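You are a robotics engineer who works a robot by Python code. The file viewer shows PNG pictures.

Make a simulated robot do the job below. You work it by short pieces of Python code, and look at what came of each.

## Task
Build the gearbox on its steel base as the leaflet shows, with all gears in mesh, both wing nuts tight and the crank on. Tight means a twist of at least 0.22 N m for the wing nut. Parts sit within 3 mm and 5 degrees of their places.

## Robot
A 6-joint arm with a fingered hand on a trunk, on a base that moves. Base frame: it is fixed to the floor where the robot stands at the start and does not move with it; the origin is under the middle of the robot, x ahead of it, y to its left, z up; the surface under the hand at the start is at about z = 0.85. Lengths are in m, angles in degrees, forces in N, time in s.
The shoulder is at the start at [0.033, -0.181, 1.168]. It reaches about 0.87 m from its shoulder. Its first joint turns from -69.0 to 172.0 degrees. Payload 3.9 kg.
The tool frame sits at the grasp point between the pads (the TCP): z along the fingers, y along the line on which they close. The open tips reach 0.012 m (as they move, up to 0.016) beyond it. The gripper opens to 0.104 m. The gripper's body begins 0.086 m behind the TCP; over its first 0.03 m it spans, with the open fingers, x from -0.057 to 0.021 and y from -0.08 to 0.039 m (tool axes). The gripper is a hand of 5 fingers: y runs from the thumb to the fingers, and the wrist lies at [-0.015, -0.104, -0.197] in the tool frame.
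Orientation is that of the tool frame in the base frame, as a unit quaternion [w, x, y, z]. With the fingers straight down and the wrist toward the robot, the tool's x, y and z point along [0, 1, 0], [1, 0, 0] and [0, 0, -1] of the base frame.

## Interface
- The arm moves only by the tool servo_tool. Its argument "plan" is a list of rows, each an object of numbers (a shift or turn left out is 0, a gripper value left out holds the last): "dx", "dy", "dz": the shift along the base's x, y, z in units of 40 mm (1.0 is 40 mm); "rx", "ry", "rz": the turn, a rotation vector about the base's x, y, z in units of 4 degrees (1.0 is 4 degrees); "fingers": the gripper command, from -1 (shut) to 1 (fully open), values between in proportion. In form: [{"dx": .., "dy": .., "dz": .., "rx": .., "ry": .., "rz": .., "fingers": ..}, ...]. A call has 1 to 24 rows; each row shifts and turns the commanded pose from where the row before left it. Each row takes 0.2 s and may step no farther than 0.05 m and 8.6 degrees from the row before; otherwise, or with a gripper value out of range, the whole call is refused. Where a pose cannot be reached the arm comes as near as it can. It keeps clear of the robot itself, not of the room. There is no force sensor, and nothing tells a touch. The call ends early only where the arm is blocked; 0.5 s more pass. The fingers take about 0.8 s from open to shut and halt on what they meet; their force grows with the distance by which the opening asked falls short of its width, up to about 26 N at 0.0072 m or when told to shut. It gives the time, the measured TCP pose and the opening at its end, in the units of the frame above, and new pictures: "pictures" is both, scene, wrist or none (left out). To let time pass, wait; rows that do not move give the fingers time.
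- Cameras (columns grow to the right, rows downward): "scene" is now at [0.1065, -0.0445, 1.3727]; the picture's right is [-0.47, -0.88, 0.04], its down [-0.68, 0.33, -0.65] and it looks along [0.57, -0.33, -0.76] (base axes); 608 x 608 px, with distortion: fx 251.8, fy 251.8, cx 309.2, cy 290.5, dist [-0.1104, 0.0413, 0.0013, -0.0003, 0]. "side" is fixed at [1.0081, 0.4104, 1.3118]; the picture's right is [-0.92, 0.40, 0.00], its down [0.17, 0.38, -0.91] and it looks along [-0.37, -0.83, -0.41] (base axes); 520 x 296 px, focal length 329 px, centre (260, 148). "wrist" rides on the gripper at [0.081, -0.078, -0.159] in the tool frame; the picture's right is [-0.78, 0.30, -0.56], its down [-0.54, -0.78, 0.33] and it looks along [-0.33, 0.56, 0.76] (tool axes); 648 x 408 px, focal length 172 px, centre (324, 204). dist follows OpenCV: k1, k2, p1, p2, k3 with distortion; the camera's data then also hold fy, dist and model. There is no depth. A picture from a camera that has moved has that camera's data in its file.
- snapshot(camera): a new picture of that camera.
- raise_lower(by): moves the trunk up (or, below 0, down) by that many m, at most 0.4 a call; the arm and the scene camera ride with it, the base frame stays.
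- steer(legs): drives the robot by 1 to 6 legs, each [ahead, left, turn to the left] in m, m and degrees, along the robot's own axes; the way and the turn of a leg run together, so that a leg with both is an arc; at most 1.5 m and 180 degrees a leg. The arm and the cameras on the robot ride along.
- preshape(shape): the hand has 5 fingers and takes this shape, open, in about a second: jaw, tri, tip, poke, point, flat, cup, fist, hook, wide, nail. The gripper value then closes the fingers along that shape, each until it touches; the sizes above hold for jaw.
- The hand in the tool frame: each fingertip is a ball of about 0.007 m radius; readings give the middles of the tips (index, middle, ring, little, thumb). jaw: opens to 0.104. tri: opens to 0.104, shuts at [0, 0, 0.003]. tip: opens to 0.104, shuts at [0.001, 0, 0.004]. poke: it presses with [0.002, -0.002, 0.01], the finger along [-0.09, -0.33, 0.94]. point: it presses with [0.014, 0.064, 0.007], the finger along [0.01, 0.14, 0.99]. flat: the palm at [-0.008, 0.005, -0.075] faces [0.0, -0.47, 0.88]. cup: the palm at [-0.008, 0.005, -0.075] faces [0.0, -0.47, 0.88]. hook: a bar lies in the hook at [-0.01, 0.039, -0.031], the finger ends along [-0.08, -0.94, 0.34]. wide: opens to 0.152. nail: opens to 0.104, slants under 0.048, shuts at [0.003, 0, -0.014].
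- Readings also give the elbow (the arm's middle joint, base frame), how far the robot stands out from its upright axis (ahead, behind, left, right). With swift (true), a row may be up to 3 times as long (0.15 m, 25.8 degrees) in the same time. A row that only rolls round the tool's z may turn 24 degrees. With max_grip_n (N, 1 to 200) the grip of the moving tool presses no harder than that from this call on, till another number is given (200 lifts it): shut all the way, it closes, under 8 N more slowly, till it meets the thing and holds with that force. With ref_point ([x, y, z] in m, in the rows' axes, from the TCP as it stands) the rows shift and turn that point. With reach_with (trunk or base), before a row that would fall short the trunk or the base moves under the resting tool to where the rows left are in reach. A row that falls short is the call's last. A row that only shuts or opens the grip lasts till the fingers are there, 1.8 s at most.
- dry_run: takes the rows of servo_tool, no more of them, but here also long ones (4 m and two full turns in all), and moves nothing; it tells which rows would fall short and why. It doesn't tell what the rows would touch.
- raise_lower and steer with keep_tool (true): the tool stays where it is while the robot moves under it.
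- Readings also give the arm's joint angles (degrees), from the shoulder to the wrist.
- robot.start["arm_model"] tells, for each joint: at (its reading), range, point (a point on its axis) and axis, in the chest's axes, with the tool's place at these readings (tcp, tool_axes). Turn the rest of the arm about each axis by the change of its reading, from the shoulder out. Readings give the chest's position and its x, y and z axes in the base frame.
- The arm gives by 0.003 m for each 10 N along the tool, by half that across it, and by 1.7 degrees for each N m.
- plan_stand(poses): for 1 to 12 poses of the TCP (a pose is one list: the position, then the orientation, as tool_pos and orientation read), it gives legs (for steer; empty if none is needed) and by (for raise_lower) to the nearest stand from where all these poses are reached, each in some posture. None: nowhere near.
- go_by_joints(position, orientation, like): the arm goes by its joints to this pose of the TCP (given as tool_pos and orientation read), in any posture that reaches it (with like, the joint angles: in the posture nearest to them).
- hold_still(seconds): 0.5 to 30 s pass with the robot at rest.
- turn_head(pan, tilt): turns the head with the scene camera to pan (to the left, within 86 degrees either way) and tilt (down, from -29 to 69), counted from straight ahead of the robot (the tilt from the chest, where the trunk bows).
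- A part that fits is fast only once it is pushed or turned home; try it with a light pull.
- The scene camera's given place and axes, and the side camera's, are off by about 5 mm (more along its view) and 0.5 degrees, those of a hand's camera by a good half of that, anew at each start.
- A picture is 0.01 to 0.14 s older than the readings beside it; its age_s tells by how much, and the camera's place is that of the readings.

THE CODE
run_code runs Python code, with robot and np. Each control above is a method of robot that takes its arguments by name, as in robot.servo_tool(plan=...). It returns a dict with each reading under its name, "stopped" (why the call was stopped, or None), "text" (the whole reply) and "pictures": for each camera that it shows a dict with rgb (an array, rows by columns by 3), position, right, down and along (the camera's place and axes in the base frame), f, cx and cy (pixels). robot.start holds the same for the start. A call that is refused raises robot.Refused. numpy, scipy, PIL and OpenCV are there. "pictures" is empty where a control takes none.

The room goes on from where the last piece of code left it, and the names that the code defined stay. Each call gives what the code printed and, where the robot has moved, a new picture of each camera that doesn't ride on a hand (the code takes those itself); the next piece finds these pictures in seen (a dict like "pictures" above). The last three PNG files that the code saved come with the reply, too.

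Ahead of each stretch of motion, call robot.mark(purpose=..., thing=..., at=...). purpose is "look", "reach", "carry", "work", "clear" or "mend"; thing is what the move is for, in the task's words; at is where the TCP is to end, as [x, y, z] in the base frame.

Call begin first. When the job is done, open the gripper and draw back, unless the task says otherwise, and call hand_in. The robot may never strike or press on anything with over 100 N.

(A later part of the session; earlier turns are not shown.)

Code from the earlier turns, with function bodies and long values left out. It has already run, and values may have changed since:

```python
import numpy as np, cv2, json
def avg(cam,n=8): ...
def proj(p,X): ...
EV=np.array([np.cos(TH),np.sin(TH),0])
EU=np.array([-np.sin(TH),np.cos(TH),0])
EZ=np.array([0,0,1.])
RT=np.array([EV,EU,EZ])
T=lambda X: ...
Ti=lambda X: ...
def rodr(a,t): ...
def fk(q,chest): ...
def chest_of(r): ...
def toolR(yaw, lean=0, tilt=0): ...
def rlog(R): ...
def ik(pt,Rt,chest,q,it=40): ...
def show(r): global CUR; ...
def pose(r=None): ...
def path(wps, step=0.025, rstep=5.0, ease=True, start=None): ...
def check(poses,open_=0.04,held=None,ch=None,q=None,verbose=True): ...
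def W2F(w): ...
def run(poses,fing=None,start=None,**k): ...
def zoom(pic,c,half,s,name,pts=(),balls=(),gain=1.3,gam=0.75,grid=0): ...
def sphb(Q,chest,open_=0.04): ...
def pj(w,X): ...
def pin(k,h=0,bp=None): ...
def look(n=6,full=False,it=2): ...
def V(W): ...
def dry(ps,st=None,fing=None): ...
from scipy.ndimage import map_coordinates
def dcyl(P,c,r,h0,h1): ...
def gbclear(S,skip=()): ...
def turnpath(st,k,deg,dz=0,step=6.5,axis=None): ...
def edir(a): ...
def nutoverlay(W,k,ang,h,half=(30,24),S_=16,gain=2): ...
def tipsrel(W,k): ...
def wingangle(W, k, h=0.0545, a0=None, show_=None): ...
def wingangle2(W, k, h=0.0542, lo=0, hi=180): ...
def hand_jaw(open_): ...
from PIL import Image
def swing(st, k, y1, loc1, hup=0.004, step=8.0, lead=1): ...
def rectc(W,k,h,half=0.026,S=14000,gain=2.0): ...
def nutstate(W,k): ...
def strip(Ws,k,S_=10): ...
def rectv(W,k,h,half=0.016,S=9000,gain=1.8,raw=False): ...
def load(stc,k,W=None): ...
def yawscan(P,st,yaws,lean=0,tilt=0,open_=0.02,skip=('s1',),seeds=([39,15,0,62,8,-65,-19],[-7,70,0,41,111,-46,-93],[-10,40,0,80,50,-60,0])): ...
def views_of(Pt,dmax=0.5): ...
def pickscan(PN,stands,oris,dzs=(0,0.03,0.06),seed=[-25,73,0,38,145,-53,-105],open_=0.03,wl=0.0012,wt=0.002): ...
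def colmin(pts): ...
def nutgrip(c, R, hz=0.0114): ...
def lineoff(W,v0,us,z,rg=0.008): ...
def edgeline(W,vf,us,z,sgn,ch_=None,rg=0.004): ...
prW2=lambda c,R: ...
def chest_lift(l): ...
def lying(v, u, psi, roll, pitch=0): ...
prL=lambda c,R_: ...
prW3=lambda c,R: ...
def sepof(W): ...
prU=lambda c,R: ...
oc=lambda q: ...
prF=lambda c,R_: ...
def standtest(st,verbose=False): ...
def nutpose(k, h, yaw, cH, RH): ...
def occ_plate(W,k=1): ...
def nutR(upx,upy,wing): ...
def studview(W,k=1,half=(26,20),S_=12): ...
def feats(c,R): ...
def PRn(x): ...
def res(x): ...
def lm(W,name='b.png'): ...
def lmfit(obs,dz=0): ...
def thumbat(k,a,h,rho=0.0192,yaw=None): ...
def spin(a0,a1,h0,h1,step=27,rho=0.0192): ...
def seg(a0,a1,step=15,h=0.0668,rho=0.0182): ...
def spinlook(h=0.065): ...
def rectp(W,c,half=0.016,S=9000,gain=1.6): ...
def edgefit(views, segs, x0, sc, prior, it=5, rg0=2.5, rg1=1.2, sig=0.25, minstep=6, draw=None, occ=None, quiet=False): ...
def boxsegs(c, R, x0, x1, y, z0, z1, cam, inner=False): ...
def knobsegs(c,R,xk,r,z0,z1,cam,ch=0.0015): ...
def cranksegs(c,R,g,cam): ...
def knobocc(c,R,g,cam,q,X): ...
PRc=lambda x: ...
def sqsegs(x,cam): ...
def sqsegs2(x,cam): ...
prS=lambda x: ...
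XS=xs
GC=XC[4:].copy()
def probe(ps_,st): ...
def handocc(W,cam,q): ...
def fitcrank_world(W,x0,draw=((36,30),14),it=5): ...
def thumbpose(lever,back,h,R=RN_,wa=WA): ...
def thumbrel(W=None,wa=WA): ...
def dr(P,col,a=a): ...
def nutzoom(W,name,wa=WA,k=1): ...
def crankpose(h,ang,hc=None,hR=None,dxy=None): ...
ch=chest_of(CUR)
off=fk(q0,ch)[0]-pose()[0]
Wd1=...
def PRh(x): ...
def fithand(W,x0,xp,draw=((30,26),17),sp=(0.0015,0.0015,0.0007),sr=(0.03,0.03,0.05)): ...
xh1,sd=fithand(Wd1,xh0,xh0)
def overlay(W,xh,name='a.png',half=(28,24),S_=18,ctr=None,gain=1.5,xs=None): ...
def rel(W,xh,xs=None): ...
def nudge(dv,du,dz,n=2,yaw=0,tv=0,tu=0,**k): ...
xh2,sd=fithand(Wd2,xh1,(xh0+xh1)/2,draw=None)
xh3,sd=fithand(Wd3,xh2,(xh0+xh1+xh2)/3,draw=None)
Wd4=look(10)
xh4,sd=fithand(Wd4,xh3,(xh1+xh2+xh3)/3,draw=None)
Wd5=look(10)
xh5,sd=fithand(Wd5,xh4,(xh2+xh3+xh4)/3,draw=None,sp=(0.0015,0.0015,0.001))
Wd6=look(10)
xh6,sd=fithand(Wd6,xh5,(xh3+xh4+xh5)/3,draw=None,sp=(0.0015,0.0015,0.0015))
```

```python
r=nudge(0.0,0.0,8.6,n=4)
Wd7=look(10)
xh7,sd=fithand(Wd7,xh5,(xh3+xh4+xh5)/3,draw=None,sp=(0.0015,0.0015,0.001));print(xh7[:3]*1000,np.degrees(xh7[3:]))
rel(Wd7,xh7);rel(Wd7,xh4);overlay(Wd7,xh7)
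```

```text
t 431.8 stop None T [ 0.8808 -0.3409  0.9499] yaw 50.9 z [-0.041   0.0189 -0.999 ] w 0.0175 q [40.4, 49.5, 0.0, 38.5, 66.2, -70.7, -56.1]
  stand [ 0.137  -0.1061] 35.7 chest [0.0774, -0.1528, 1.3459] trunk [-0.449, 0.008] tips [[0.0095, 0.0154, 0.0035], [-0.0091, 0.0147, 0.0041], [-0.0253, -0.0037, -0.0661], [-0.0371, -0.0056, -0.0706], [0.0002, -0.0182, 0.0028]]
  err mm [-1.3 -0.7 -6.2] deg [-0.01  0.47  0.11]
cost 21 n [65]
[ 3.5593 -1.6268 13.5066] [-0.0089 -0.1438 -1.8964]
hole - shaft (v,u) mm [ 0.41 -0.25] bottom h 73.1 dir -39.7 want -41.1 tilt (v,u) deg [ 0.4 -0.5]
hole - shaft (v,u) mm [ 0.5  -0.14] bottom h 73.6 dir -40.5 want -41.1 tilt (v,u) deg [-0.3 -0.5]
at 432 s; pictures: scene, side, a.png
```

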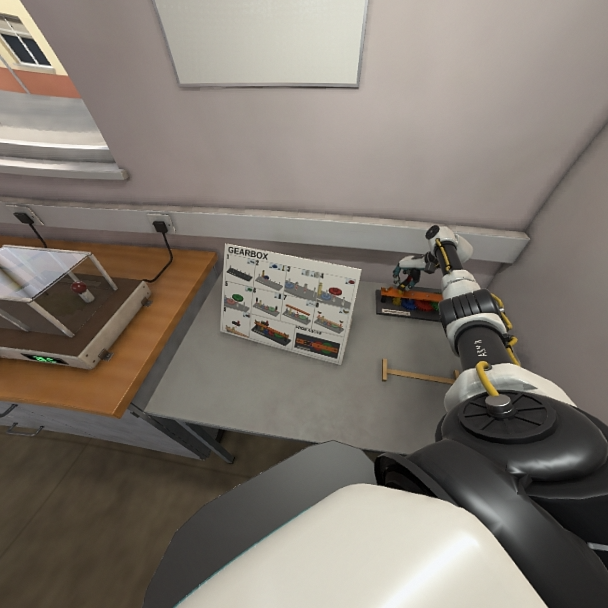

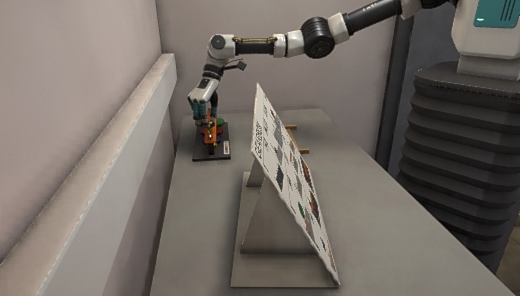

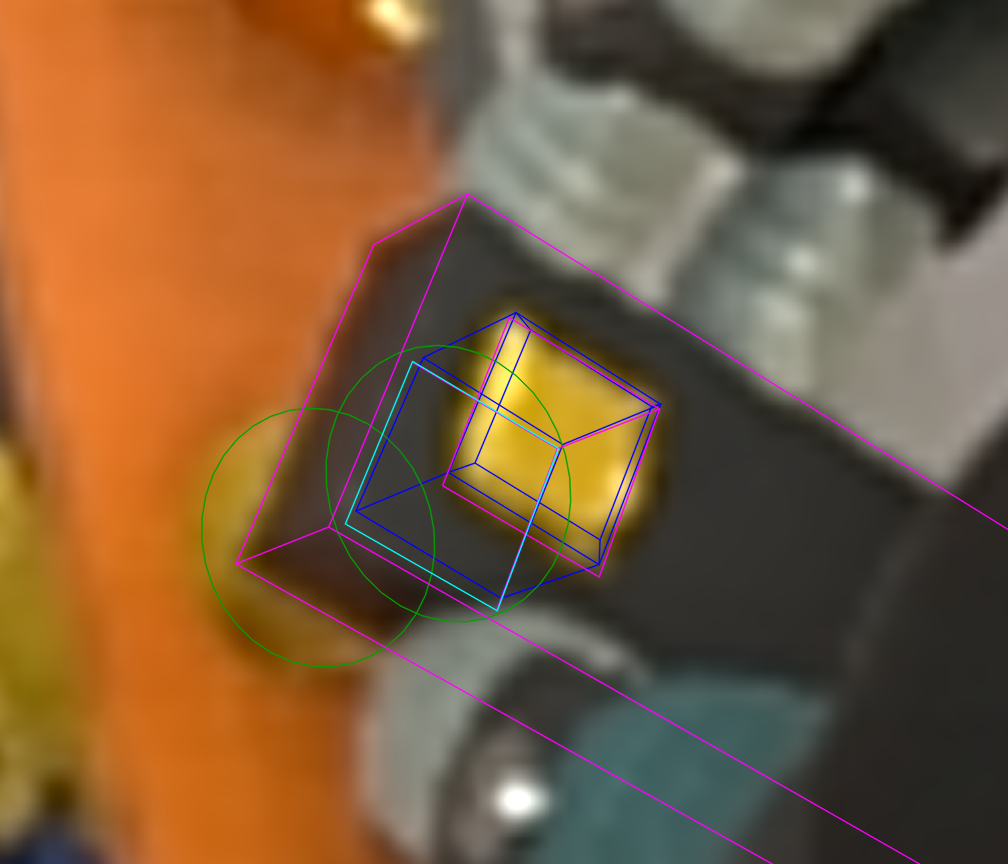

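```python
hc0=(xh4[:3]+xh5[:3]+xh7[:3])/3
d=T(pin(6)-pin(1));AP=np.degrees(np.arctan2(d[1],d[0]));print('plate dir',AP)
def arc(st,deg,n,dz=0.0,c=None):
    p,R=st;c=p+R@hc0 if c is None else c;out=[]
    w=np.ones(n);w[0]=0.6;w[-1]=0.5;s=np.cumsum(w)/w.sum()
    for i,t in enumerate(s):
        Rr=rodr(EZ,np.radians(deg*t));out.append((c+Rr@(p-c)+EZ*dz*min(1,(i+1)/2),Rr@R))
    return out
st=pose();tot=AP-(-40.3)
ps=arc(st,-13,5,-0.0035);ps2=arc(ps[-1],tot+13,11)
Q,e,c=check(ps+ps2,0.022);dry(ps+ps2)
S,p_,R_=sphb(Q,ch,0.022);S[...,:3]-=off
print({k:np.round(v.min()*1000,1) for k,v in gbclear(S,('shaft',)).items()})
# clearance of the hand to the left nut's wings
wing=np.array([pin(1,h)+edir(101)*s for s in np.linspace(-0.021,0.021,9) for h in (0.064,0.072)])
print('wing clr',np.round(1000*(np.linalg.norm(S[:,:,None,:3]-wing,axis=-1)-S[:,:,None,3]).min((1,2))))
```

```text
plate dir -91.55713586991595
rows 16 ikerr 0.0000 jm 39 maxdq 6 alpha 49..52 elb min 41 |j6| min 55 {'leaf': 0.081, 'duct': 0.065} end [ 14.  49.   0.  72.  34. -58.  27.]
dry: every row is in reach
{'p3': np.float64(33.4), 'p4': np.float64(78.3), 'p5': np.float64(119.7), 's1': np.float64(22.5), 's6': np.float64(168.0), 'green': np.float64(100.1), 'red': np.float64(66.0)}
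wing clr [ 7.  6.  7.  8.  8.  8.  9. 10. 11. 13. 14. 15. 16. 17. 19. 19.]
at 432 s; pictures: scene, side
```

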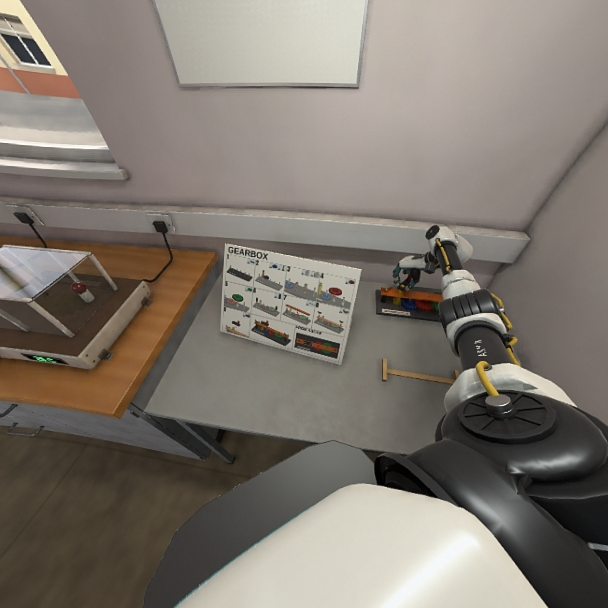

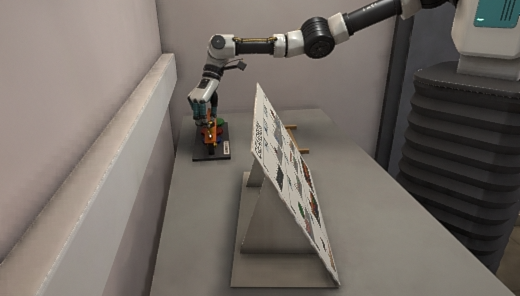

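```python
SC_before=avg('scene',6);SD_before=avg('side',6)
robot.mark(purpose="work",thing="crank",at=[float(x) for x in ps2[-1][0]])
r=run(ps,start=st)
Wd8=look(3)
xh8,sd=fithand(Wd8,xh7,xh7,draw=None);print(xh8[:3]*1000,np.degrees(xh8[3:]));rel(Wd8,xh8)
ye=np.degrees(rlog(pose()[1]@ps[-1][1].T))[2]
if not r['stopped'] and abs(ye)<1.0 and abs(np.degrees(xh8[5]-xh7[5]))<3.5:
    r=run(ps2,start=ps[-1]);STc=ps2[-1]
    Wd9=look(10)
    xh9,sd=fithand(Wd9,xh8,xh7,draw=None);print(xh9[:3]*1000,np.degrees(xh9[3:]));rel(Wd9,xh9)
    xs9=XS.copy();xs9[2]+=np.radians(tot);overlay(Wd9,xh9,xs=xs9)
    Image.fromarray(Wd9['rgb']).resize((1296,816),Image.LANCZOS).save('b.png')
```

```text
t 433.1 stop None T [ 0.8795 -0.3415  0.9496] yaw 37.7 z [-0.0329  0.0278 -0.9991] w 0.017 q [25.6, 52.2, 0.0, 56.3, 65.8, -62.1, -31.9]
  stand [ 0.137  -0.1061] 35.7 chest [0.0771, -0.1528, 1.3459] trunk [-0.449, 0.008] tips [[0.0095, 0.0154, 0.0035], [-0.0079, 0.0145, 0.0047], [-0.0253, -0.0037, -0.0661], [-0.0371, -0.0056, -0.0706], [0.0002, -0.0182, 0.0028]]
  err mm [-0.9  0.3  3.2] deg [ 0.01 -0.16 -0.16]
cost 18 n [64]
[ 3.4106 -1.3803 13.5859] [-0.2963  1.1913 -3.1968]
hole - shaft (v,u) mm [-0.43  0.12] bottom h 72.5 dir -51.5 want -41.1 tilt (v,u) deg [ 0.7 -1.8]
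t 435.8 stop None T [ 0.8769 -0.3435  0.9492] yaw -0.7 z [-0.007   0.0433 -0.999 ] w 0.0172 q [13.0, 49.5, 0.0, 73.4, 33.3, -57.8, 28.5]
  stand [ 0.137  -0.1061] 35.7 chest [0.0769, -0.1527, 1.3459] trunk [-0.449, 0.008] tips [[0.0095, 0.0154, 0.0035], [-0.0085, 0.0146, 0.003], [-0.0253, -0.0037, -0.0661], [-0.0371, -0.0056, -0.0706], [0.0002, -0.0182, 0.0028]]
  err mm [-1.3  0.3  2.8] deg [-0.03 -0.21 -0.34]
cost 32 n [70]
[ 3.4101 -1.3662 13.5097] [-0.7001 -1.3629 -2.9191]
hole - shaft (v,u) mm [-0.81 -0.78] bottom h 72.5 dir -90.2 want -41.1 tilt (v,u) deg [-1.   0.6]
at 436 s; pictures: scene, side, a.png, b.png
```

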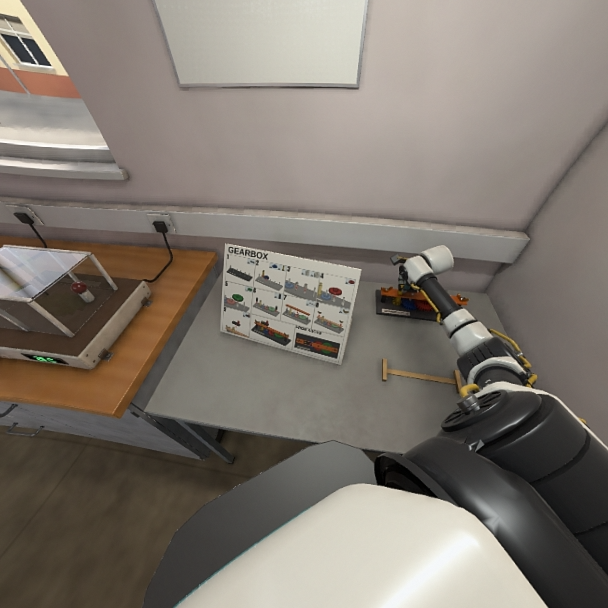

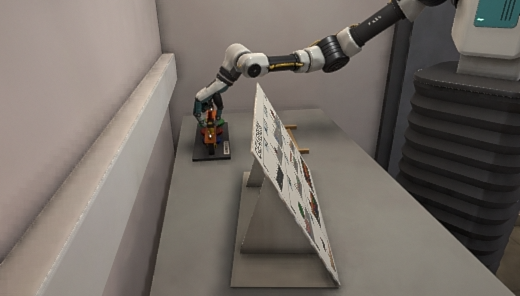

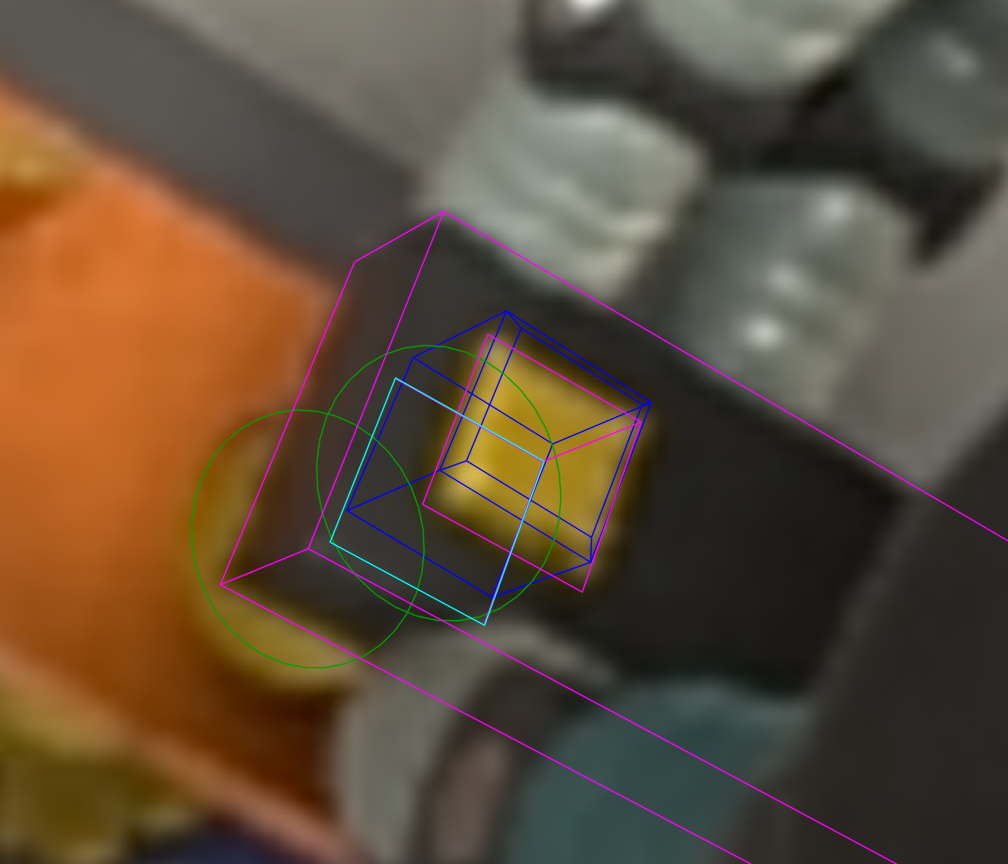

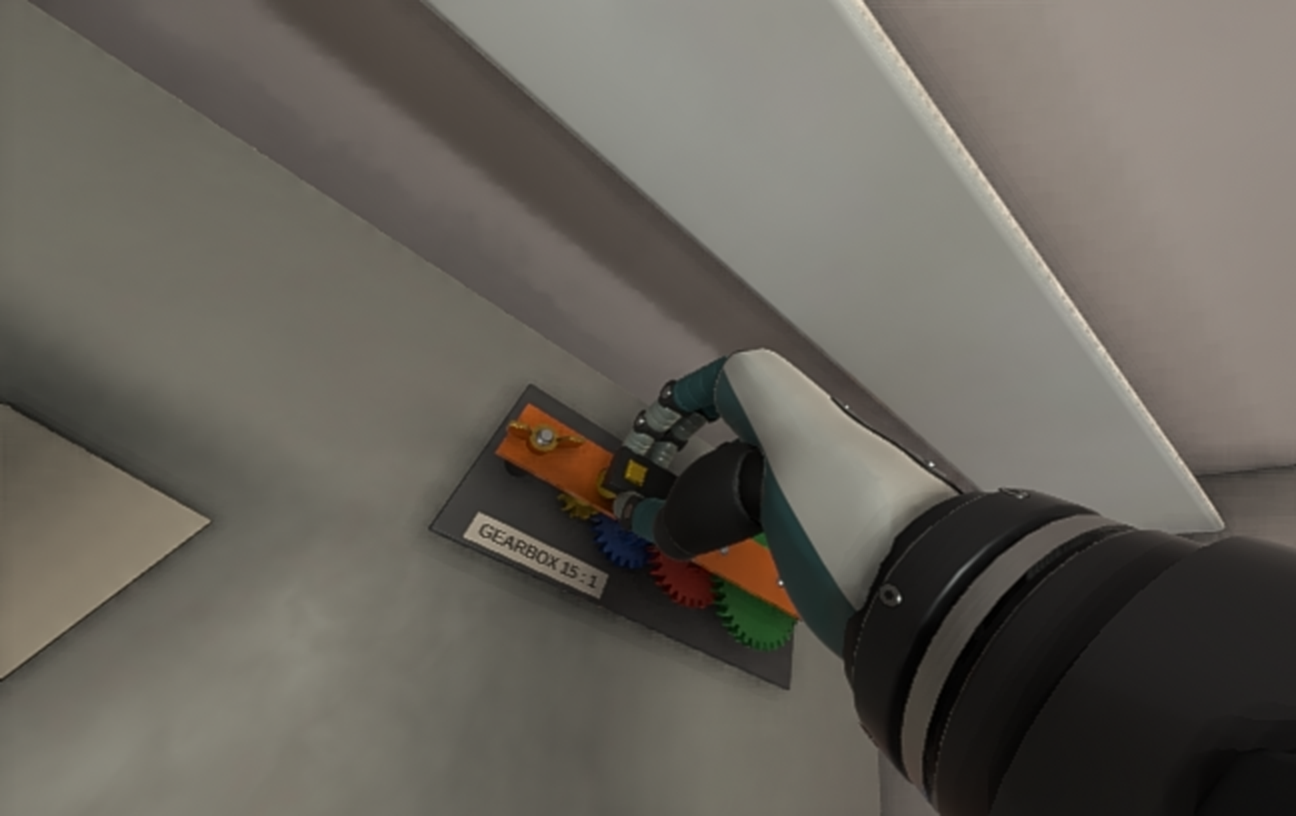

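```python
def polar(W,k,h,r0,r1,a0=120,a1=240,nr=60,na=960):
    w=V(W);A,Rr=np.meshgrid(np.linspace(a0,a1,na),np.linspace(r1,r0,nr))
    P=pin(k,h)+Rr.reshape(-1,1)*(np.cos(np.radians(A.reshape(-1,1)))*EV+np.sin(np.radians(A.reshape(-1,1)))*EU)
    u=pj(w,P);F=W['f32'].astype(np.float32)
    im=np.stack([map_coordinates(F[...,c],u[:,::-1].T,order=3) for c in range(3)],-1).reshape(nr,na,3)
    return np.clip(255*(np.clip(im,0,None)*2.0/255)**0.85,0,255).astype(np.uint8)
print([np.round(np.linalg.norm(pin(k+1)-pin(k))*1000,1) for k in range(1,6)])
rows=[]
for k,h,r0,r1 in ((3,0.011,0.015,0.031),(4,0.023,0.026,0.042),(5,0.035,0.036,0.052)):
    for W in (Wd7,Wd8,Wd9):rows.append(polar(W,k,h,r0,r1,nr=90))
    rows.append(np.full((8,960,3),255,np.uint8))
Image.fromarray(np.vstack(rows)).save('a.png')
def topv(W,h,S=4200):
    w=V(W);gu=np.arange(0.03,-0.27,-1/S);gv=np.arange(0.06,-0.07,-1/S);U,Vv=np.meshgrid(gu,gv)
    P=pin(1,h)+Vv.reshape(-1,1)*EV+U.reshape(-1,1)*EU;u=pj(w,P);F=W['f32'].astype(np.float32)
    im=np.stack([map_coordinates(F[...,c],u[:,::-1].T,order=3) for c in range(3)],-1).reshape(U.shape+(3,))
    return np.clip(255*(np.clip(im,0,None)*1.8/255)**0.85,0,255).astype(np.uint8)
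Image.fromarray(np.vstack([topv(Wd7,0.023),topv(Wd9,0.023)])).save('b.png')
```

```text
[np.float64(50.3), np.float64(45.0), np.float64(52.5), np.float64(60.0), np.float64(61.5)]
at 436 s; pictures: a.png, b.png
```

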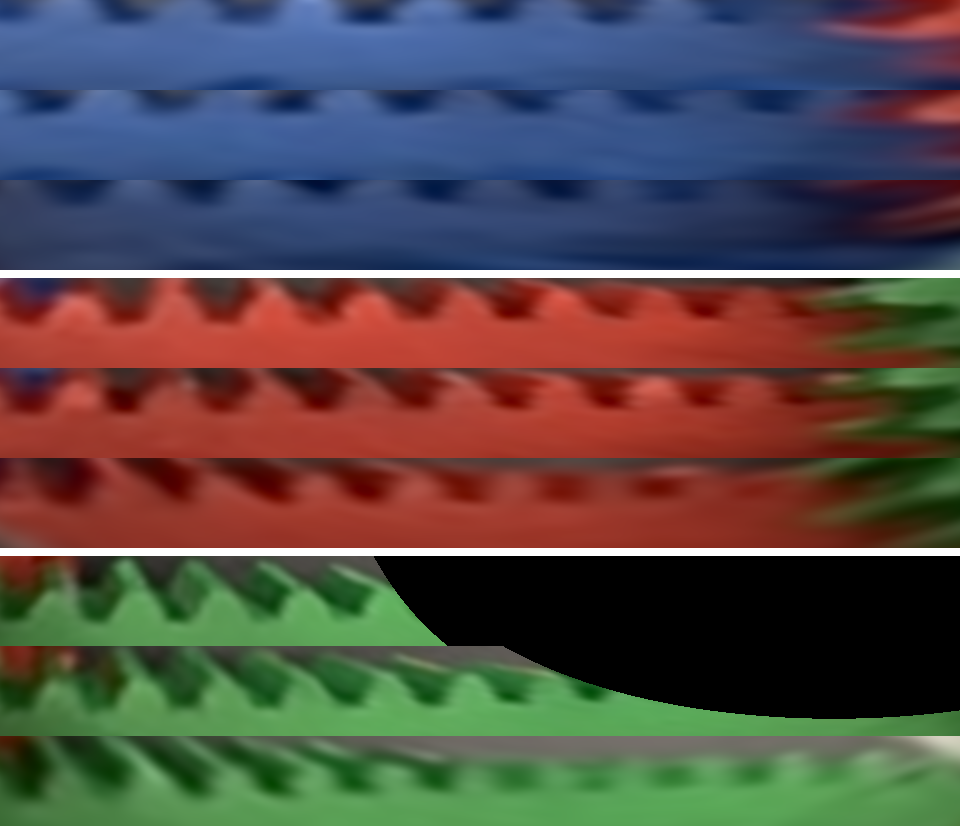

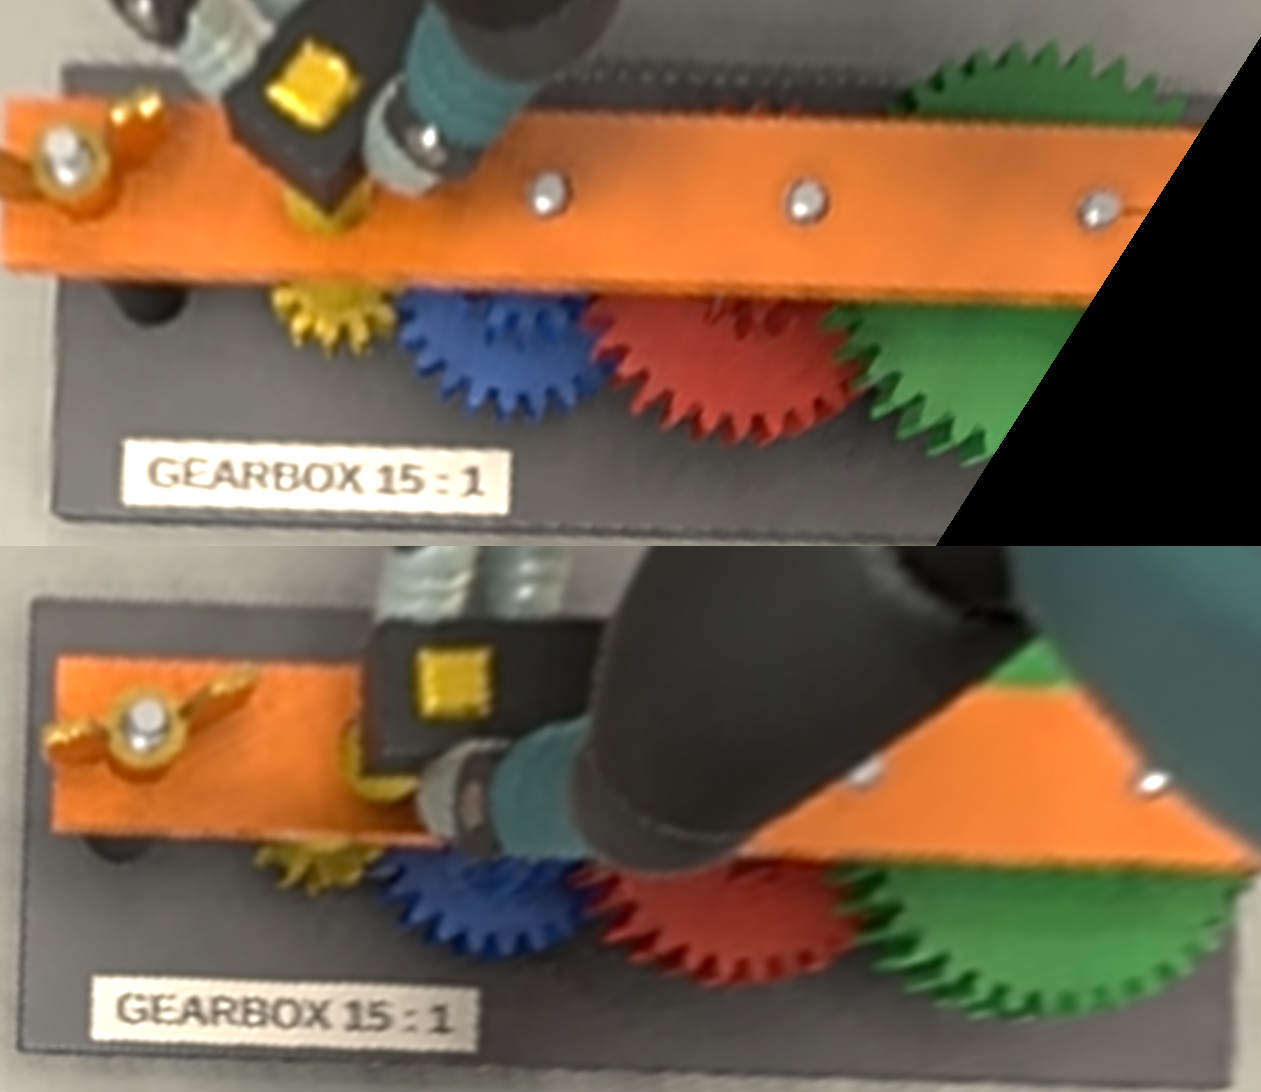

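```python
p0,R0=pose()
pend=Ti([0.70,-0.36,1.04]);Rend=toolR(15,0,0)
wps=[(p0+EZ*0.02,R0),(p0+EZ*0.06-EV*0.006,R0),(p0+EZ*0.085-EV*0.06-EU*0.005,toolR(5)),(pend,Rend)]
ps=path(wps,step=[0.012,0.022,0.03,0.035],rstep=5)
ps=[(p0,R0)]+ps
Q,e,c=check(ps,0.046);print(len(ps));ok=dry(ps)
S,p_,R_=sphb(Q,ch,0.046);S[...,:3]-=off
kn=pin(2)+edir(-90.2)*0.0408
print('knob clr',np.round(dcyl(S[...,:3],kn,0.0081,0.085,0.111).__sub__(S[...,3]).min(1)*1000))
print({k:np.round(v.min()*1000,1) for k,v in gbclear(S,('shaft',)).items()})
Image.fromarray(np.hstack([rectc(Wd1,1,0.0715),rectc(Wd9,1,0.0715)])).save('a.png')
```

```text
rows 12 ikerr 0.1652 jm 21 maxdq 26 alpha 50..79 elb min 73 |j6| min 49 {'leaf': 0.015, 'duct': 0.074} end [ -9.  64.   0. 123.  52. -83.  41.]
12
dry: would fall short: row 8, 9, 10, 11, 12 (row 8: the arm can't take that pose from this posture; short by 0.027 m and 2.0 degrees; no clear posture reaches the last pose from here; it does with the base -0.141 m ahead and 0.141 to the left; with reach_with the robot looks for a place from which the ro
knob clr [  5.   9.  20.  24.  32.  41.  52. 118. 139. 170. 201. 216.]
{'p3': np.float64(41.9), 'p4': np.float64(81.3), 'p5': np.float64(121.6), 's1': np.float64(41.5), 's6': np.float64(169.2), 'green': np.float64(104.8), 'red': np.float64(70.7)}
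at 436 s; pictures: scene, side, a.png
```

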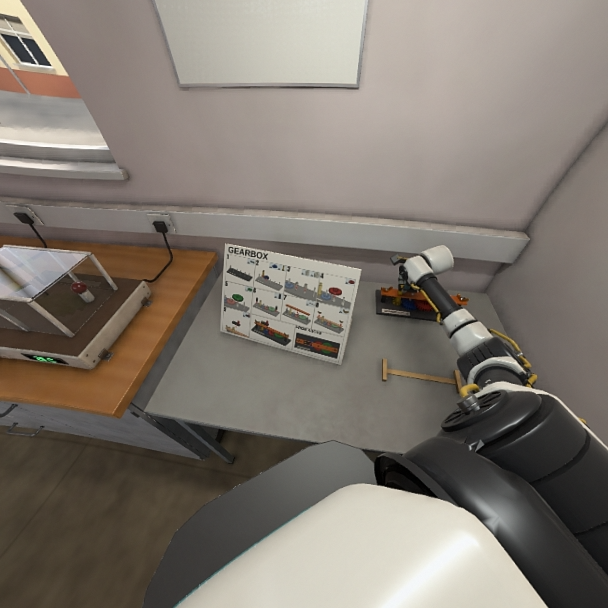

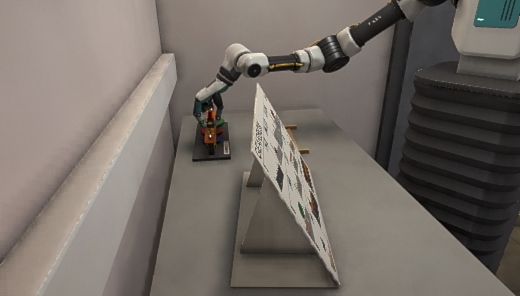

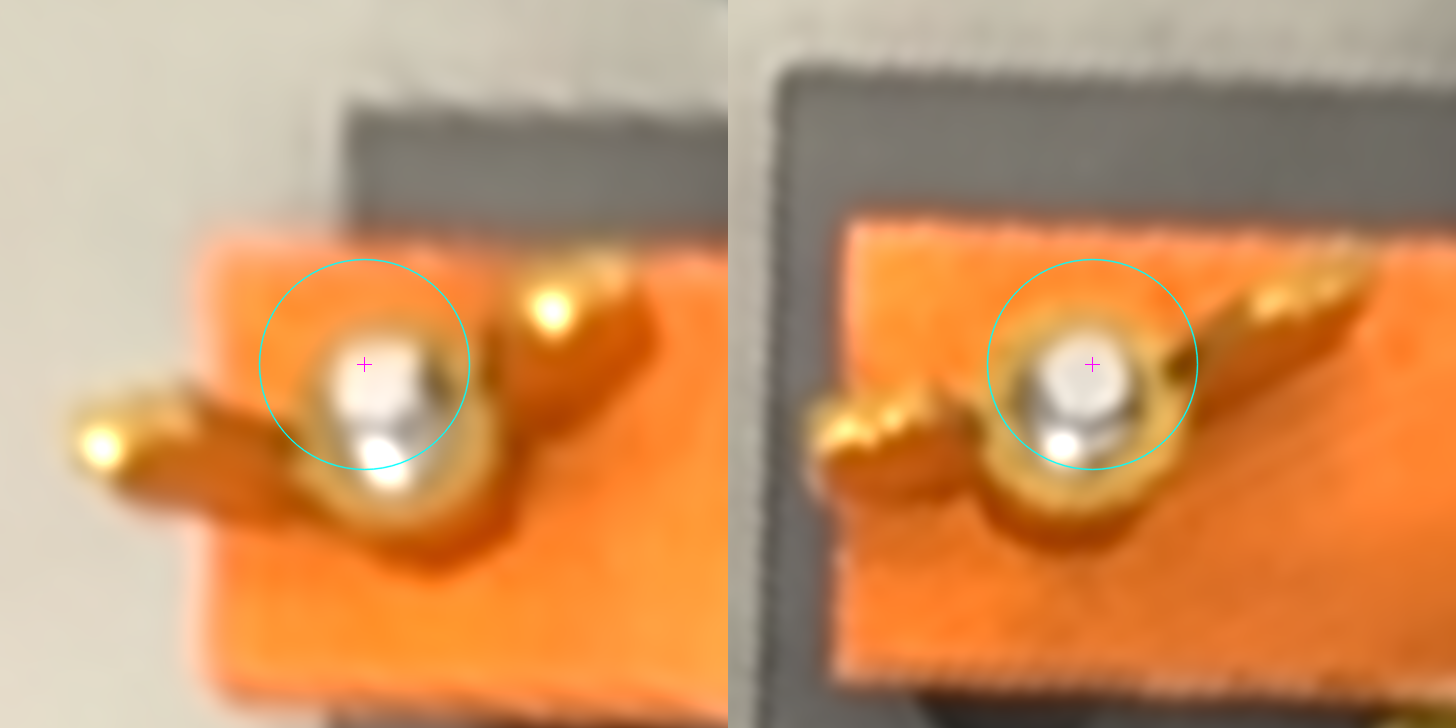

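```python
q0=np.array(CUR['joint angles'],float);ch=chest_of(CUR);off=fk(q0,ch)[0]-p0
qa,e=ik(p0+EZ*0.05+off,R0,ch,q0);print(qa,e)
qe=np.array([2,47,0,106,22,-84,14.]);pe_,Re_=fk(qe,ch)[:2];print(T(pe_-off),RT@Re_)
mid=[fk(qa*(1-t)+qe*t,ch)[:2] for t in (0.33,0.66,1)]
wps=[(p0+EZ*0.02,R0),(p0+EZ*0.05,R0)]+[(m[0]-off+EZ*u,m[1]) for m,u in zip(mid,(0.012,0.012,0.012))]
ps=[(p0,R0)]+path(wps,step=[0.012,0.02,0.03,0.03,0.03],rstep=5)
Q,e,c=check(ps,0.046);print(len(ps));ok=dry(ps)
S,p_,R_=sphb(Q,ch,0.046);S[...,:3]-=off
print('knob clr',np.round(dcyl(S[...,:3],kn,0.0081,0.085,0.111).__sub__(S[...,3]).min(1)*1000))
print({k:np.round(v.min()*1000,1) for k,v in gbclear(S,('shaft',)).items()})
print(np.round([T(p[0]) for p in ps],3))
```

```text
[ 12.4022  54.9511   0.      79.5822  37.3904 -63.1031  31.7153] 8.993037162615933e-08
[ 0.7641 -0.2838  0.9874] [[-0.4307  0.9023 -0.0176]
 [ 0.8331  0.39   -0.3923]
 [-0.3471 -0.1836 -0.9197]]
rows 14 ikerr 0.0000 jm 30 maxdq 4 alpha 49..55 elb min 73 |j6| min 58 {'leaf': 0.035, 'duct': 0.074} end [  2.  49.   0. 107.  24. -85.  15.]
14
dry: every row is in reach
knob clr [  3.   7.  17.  26.  32.  32.  36.  45.  55.  65.  78.  91. 106. 113.]
{'p3': np.float64(41.5), 'p4': np.float64(78.1), 'p5': np.float64(118.4), 's1': np.float64(44.9), 's6': np.float64(166.3), 'green': np.float64(101.6), 'red': np.float64(68.2)}
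[[ 0.877 -0.343  0.949]
 [ 0.877 -0.343  0.954]
 [ 0.877 -0.343  0.965]
 [ 0.877 -0.343  0.981]
 [ 0.877 -0.343  0.999]
 [ 0.872 -0.339  1.   ]
 [ 0.858 -0.329  1.   ]
 [ 0.842 -0.319  1.   ]
 [ 0.829 -0.311  1.   ]
 [ 0.816 -0.304  0.997]
 [ 0.802 -0.297  0.997]
 [ 0.787 -0.291  0.997]
 [ 0.771 -0.286  0.998]
 [ 0.764 -0.284  0.999]]
at 436 s; pictures: scene, side
```

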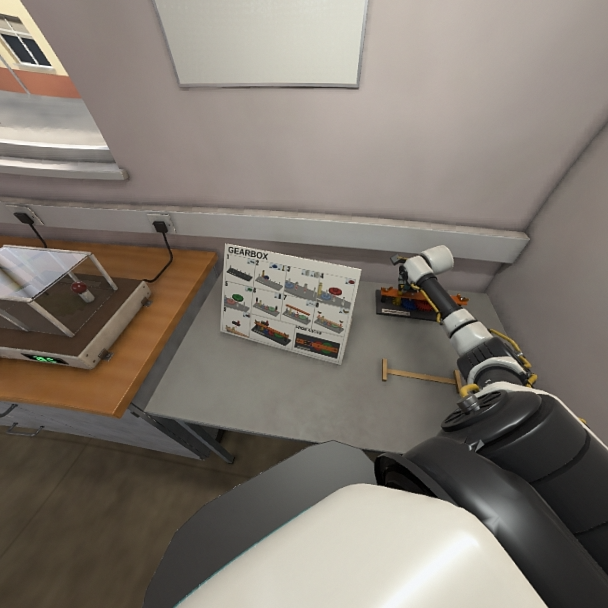

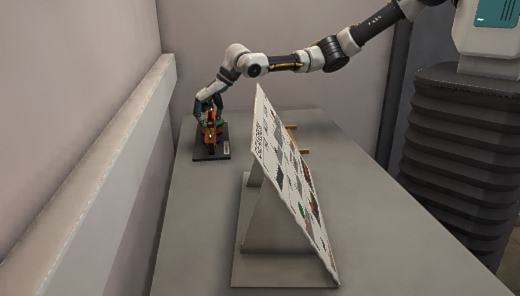

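```python
robot.mark(purpose="clear",thing="crank",at=[float(x) for x in ps[-1][0]])
r=run(ps,fing=W2F(0.046))
WF=look(12)
Image.fromarray(np.clip(WF['f32']*1.3,0,255).astype(np.uint8)).resize((1296,816),Image.LANCZOS).save('b.png')
SCF=avg('scene',10);SDF=avg('side',10)
a=zoom(SCF,(422,303),(55,30),9,None,gain=1.3);b=zoom(SDF,(212,128),(55,36),9,None,gain=1.5)
Image.fromarray(np.vstack([a,b])).save('a.png')
```

```text
t 440.7 stop None T [ 0.7636 -0.2836  0.9963] yaw 23.2 z [-0.0224 -0.3951 -0.9184] w 0.0461 q [2.7, 47.6, 0.0, 106.2, 22.6, -85.1, 14.0]
  stand [ 0.137  -0.1061] 35.7 chest [0.0769, -0.1518, 1.345] trunk [-0.449, 0.008] tips [[0.0089, 0.0308, 0.0042], [-0.0095, 0.0299, 0.0037], [-0.025, -0.0074, -0.0548], [-0.0364, -0.0078, -0.0625], [0.0003, -0.031, 0.0032]]
  err mm [-0.5  0.2 -3.1] deg [-0.18  0.25 -0.12]
at 441 s; pictures: scene, side, b.png, a.png
```

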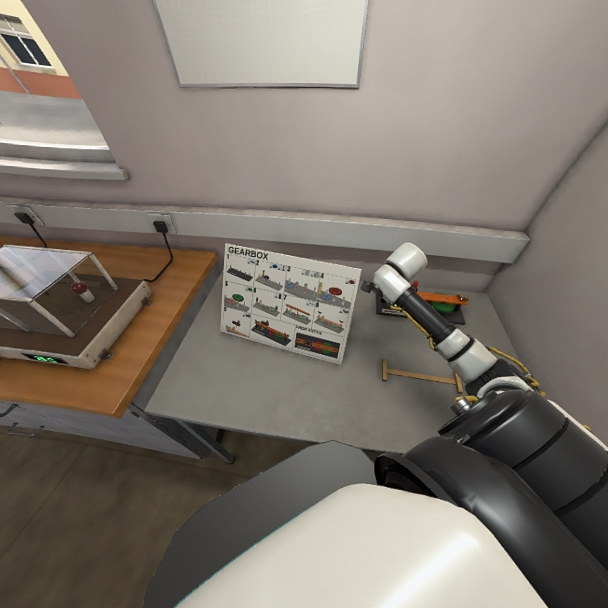

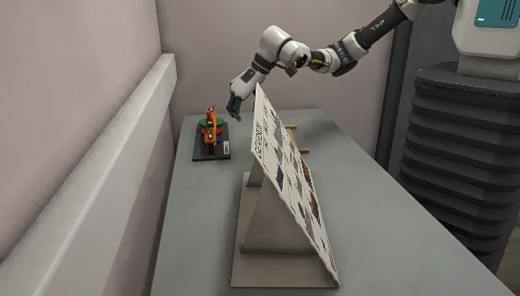

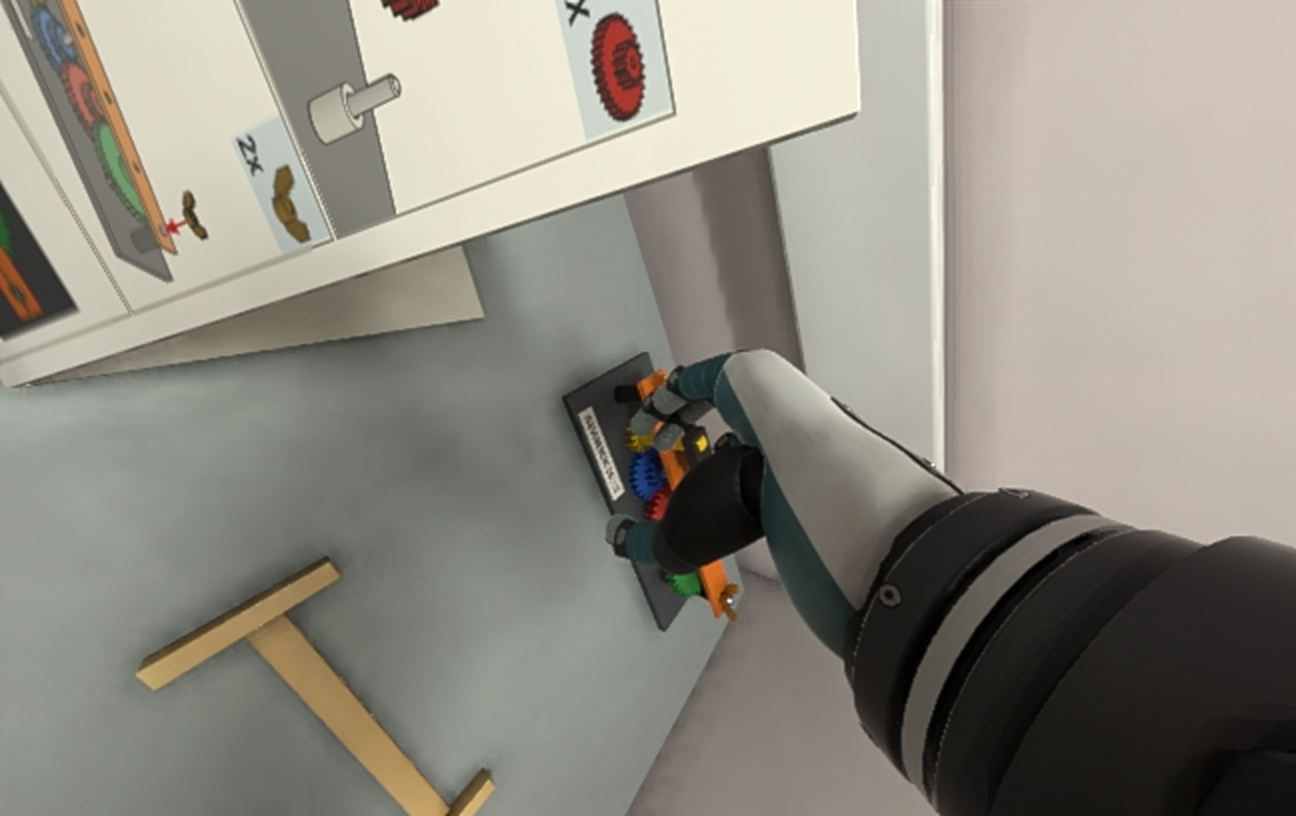

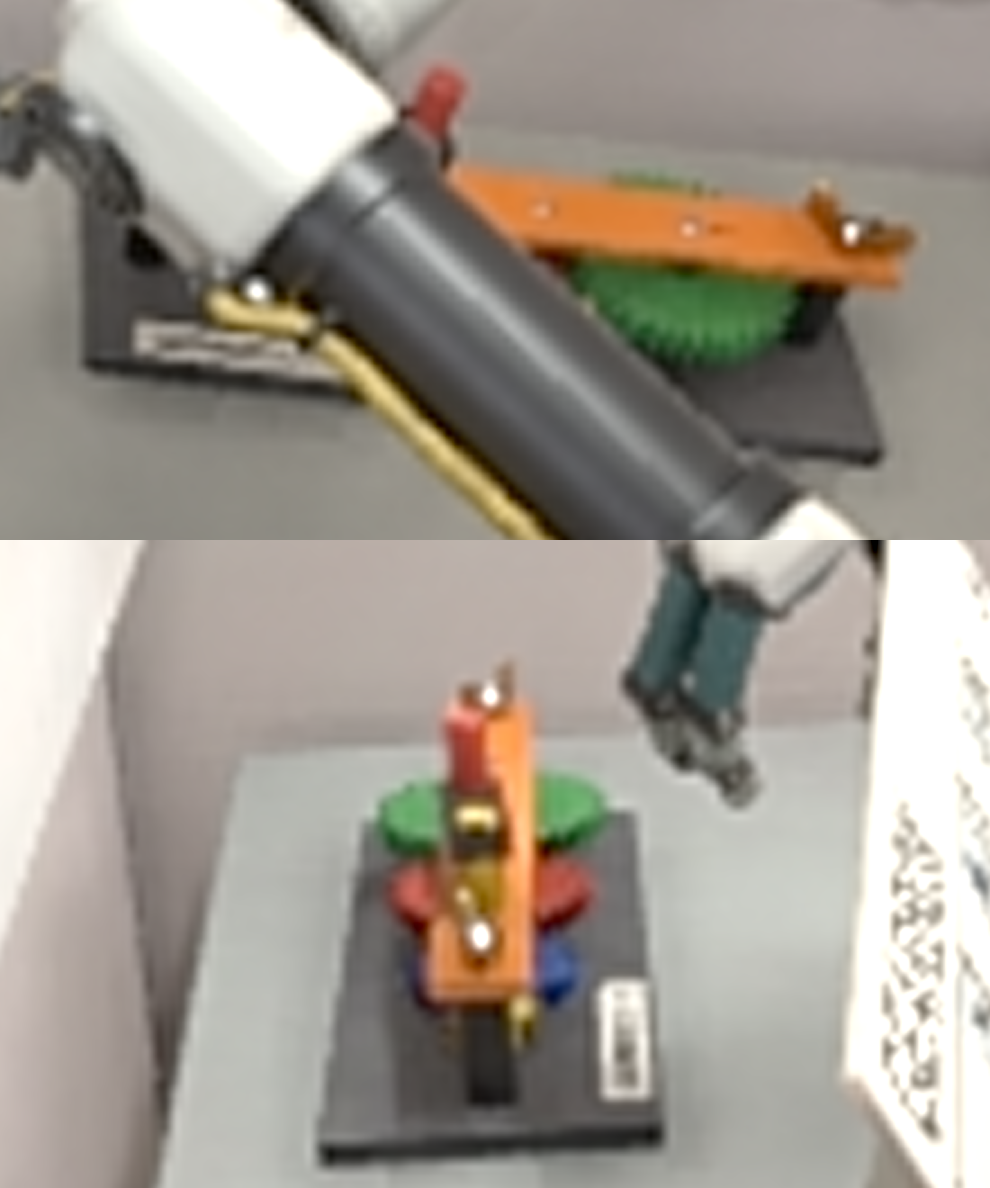

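```python
def ovl(pic,cam,half,S_,ang=-90.2,h=0.0725,gain=1.5,ctr=None):
    cw=pin(2,h)+Ti([XS[0],XS[1],0]);ex=edir(ang);Rw=np.array([ex,np.cross(EZ,ex),EZ]).T
    pr=lambda P:np.atleast_2d(proj(cam,np.array(P)))
    cc=pr([cw+ex*0.015+EZ*0.005])[0] if ctr is None else ctr
    z=zoom(pic,cc,half,S_,None,gain=gain,gam=0.85);o=(int(cc[0]-half[0]),int(cc[1]-half[1]));f=lambda uv:(int(((uv[0]+.5-o[0])*S_-.5)*16),int(((uv[1]+.5-o[1])*S_-.5)*16))
    def L(P,col):
        u=pr(P)
        for a,b in zip(u[:-1],u[1:]):cv2.line(z,f(a),f(b),col,1,cv2.LINE_AA,4)
    S,v=cranksegs(cw,Rw,GC,cam)
    for j in range(len(S)):
        if v[j]:L(S[j],(255,0,255))
    for k in (1,3,4,5,6):L([pin(k,0.054),pin(k,0.068 if k in (1,6) else 0.056)],(0,255,255))
    return z
a=ovl(WF,V(WF),(26,24),18);Image.fromarray(a).save('a.png')
b=ovl(SDF,SDF,(18,24),20,ctr=(211,125));c=ovl(SCF,SCF,(24,24),20,ctr=(420,292));Image.fromarray(np.hstack([b,c])).save('b.png')
Image.fromarray(np.hstack([rectc(WF,6,0.0715)])).save('c.png')
```

```text
at 441 s; pictures: a.png, b.png, c.png
```

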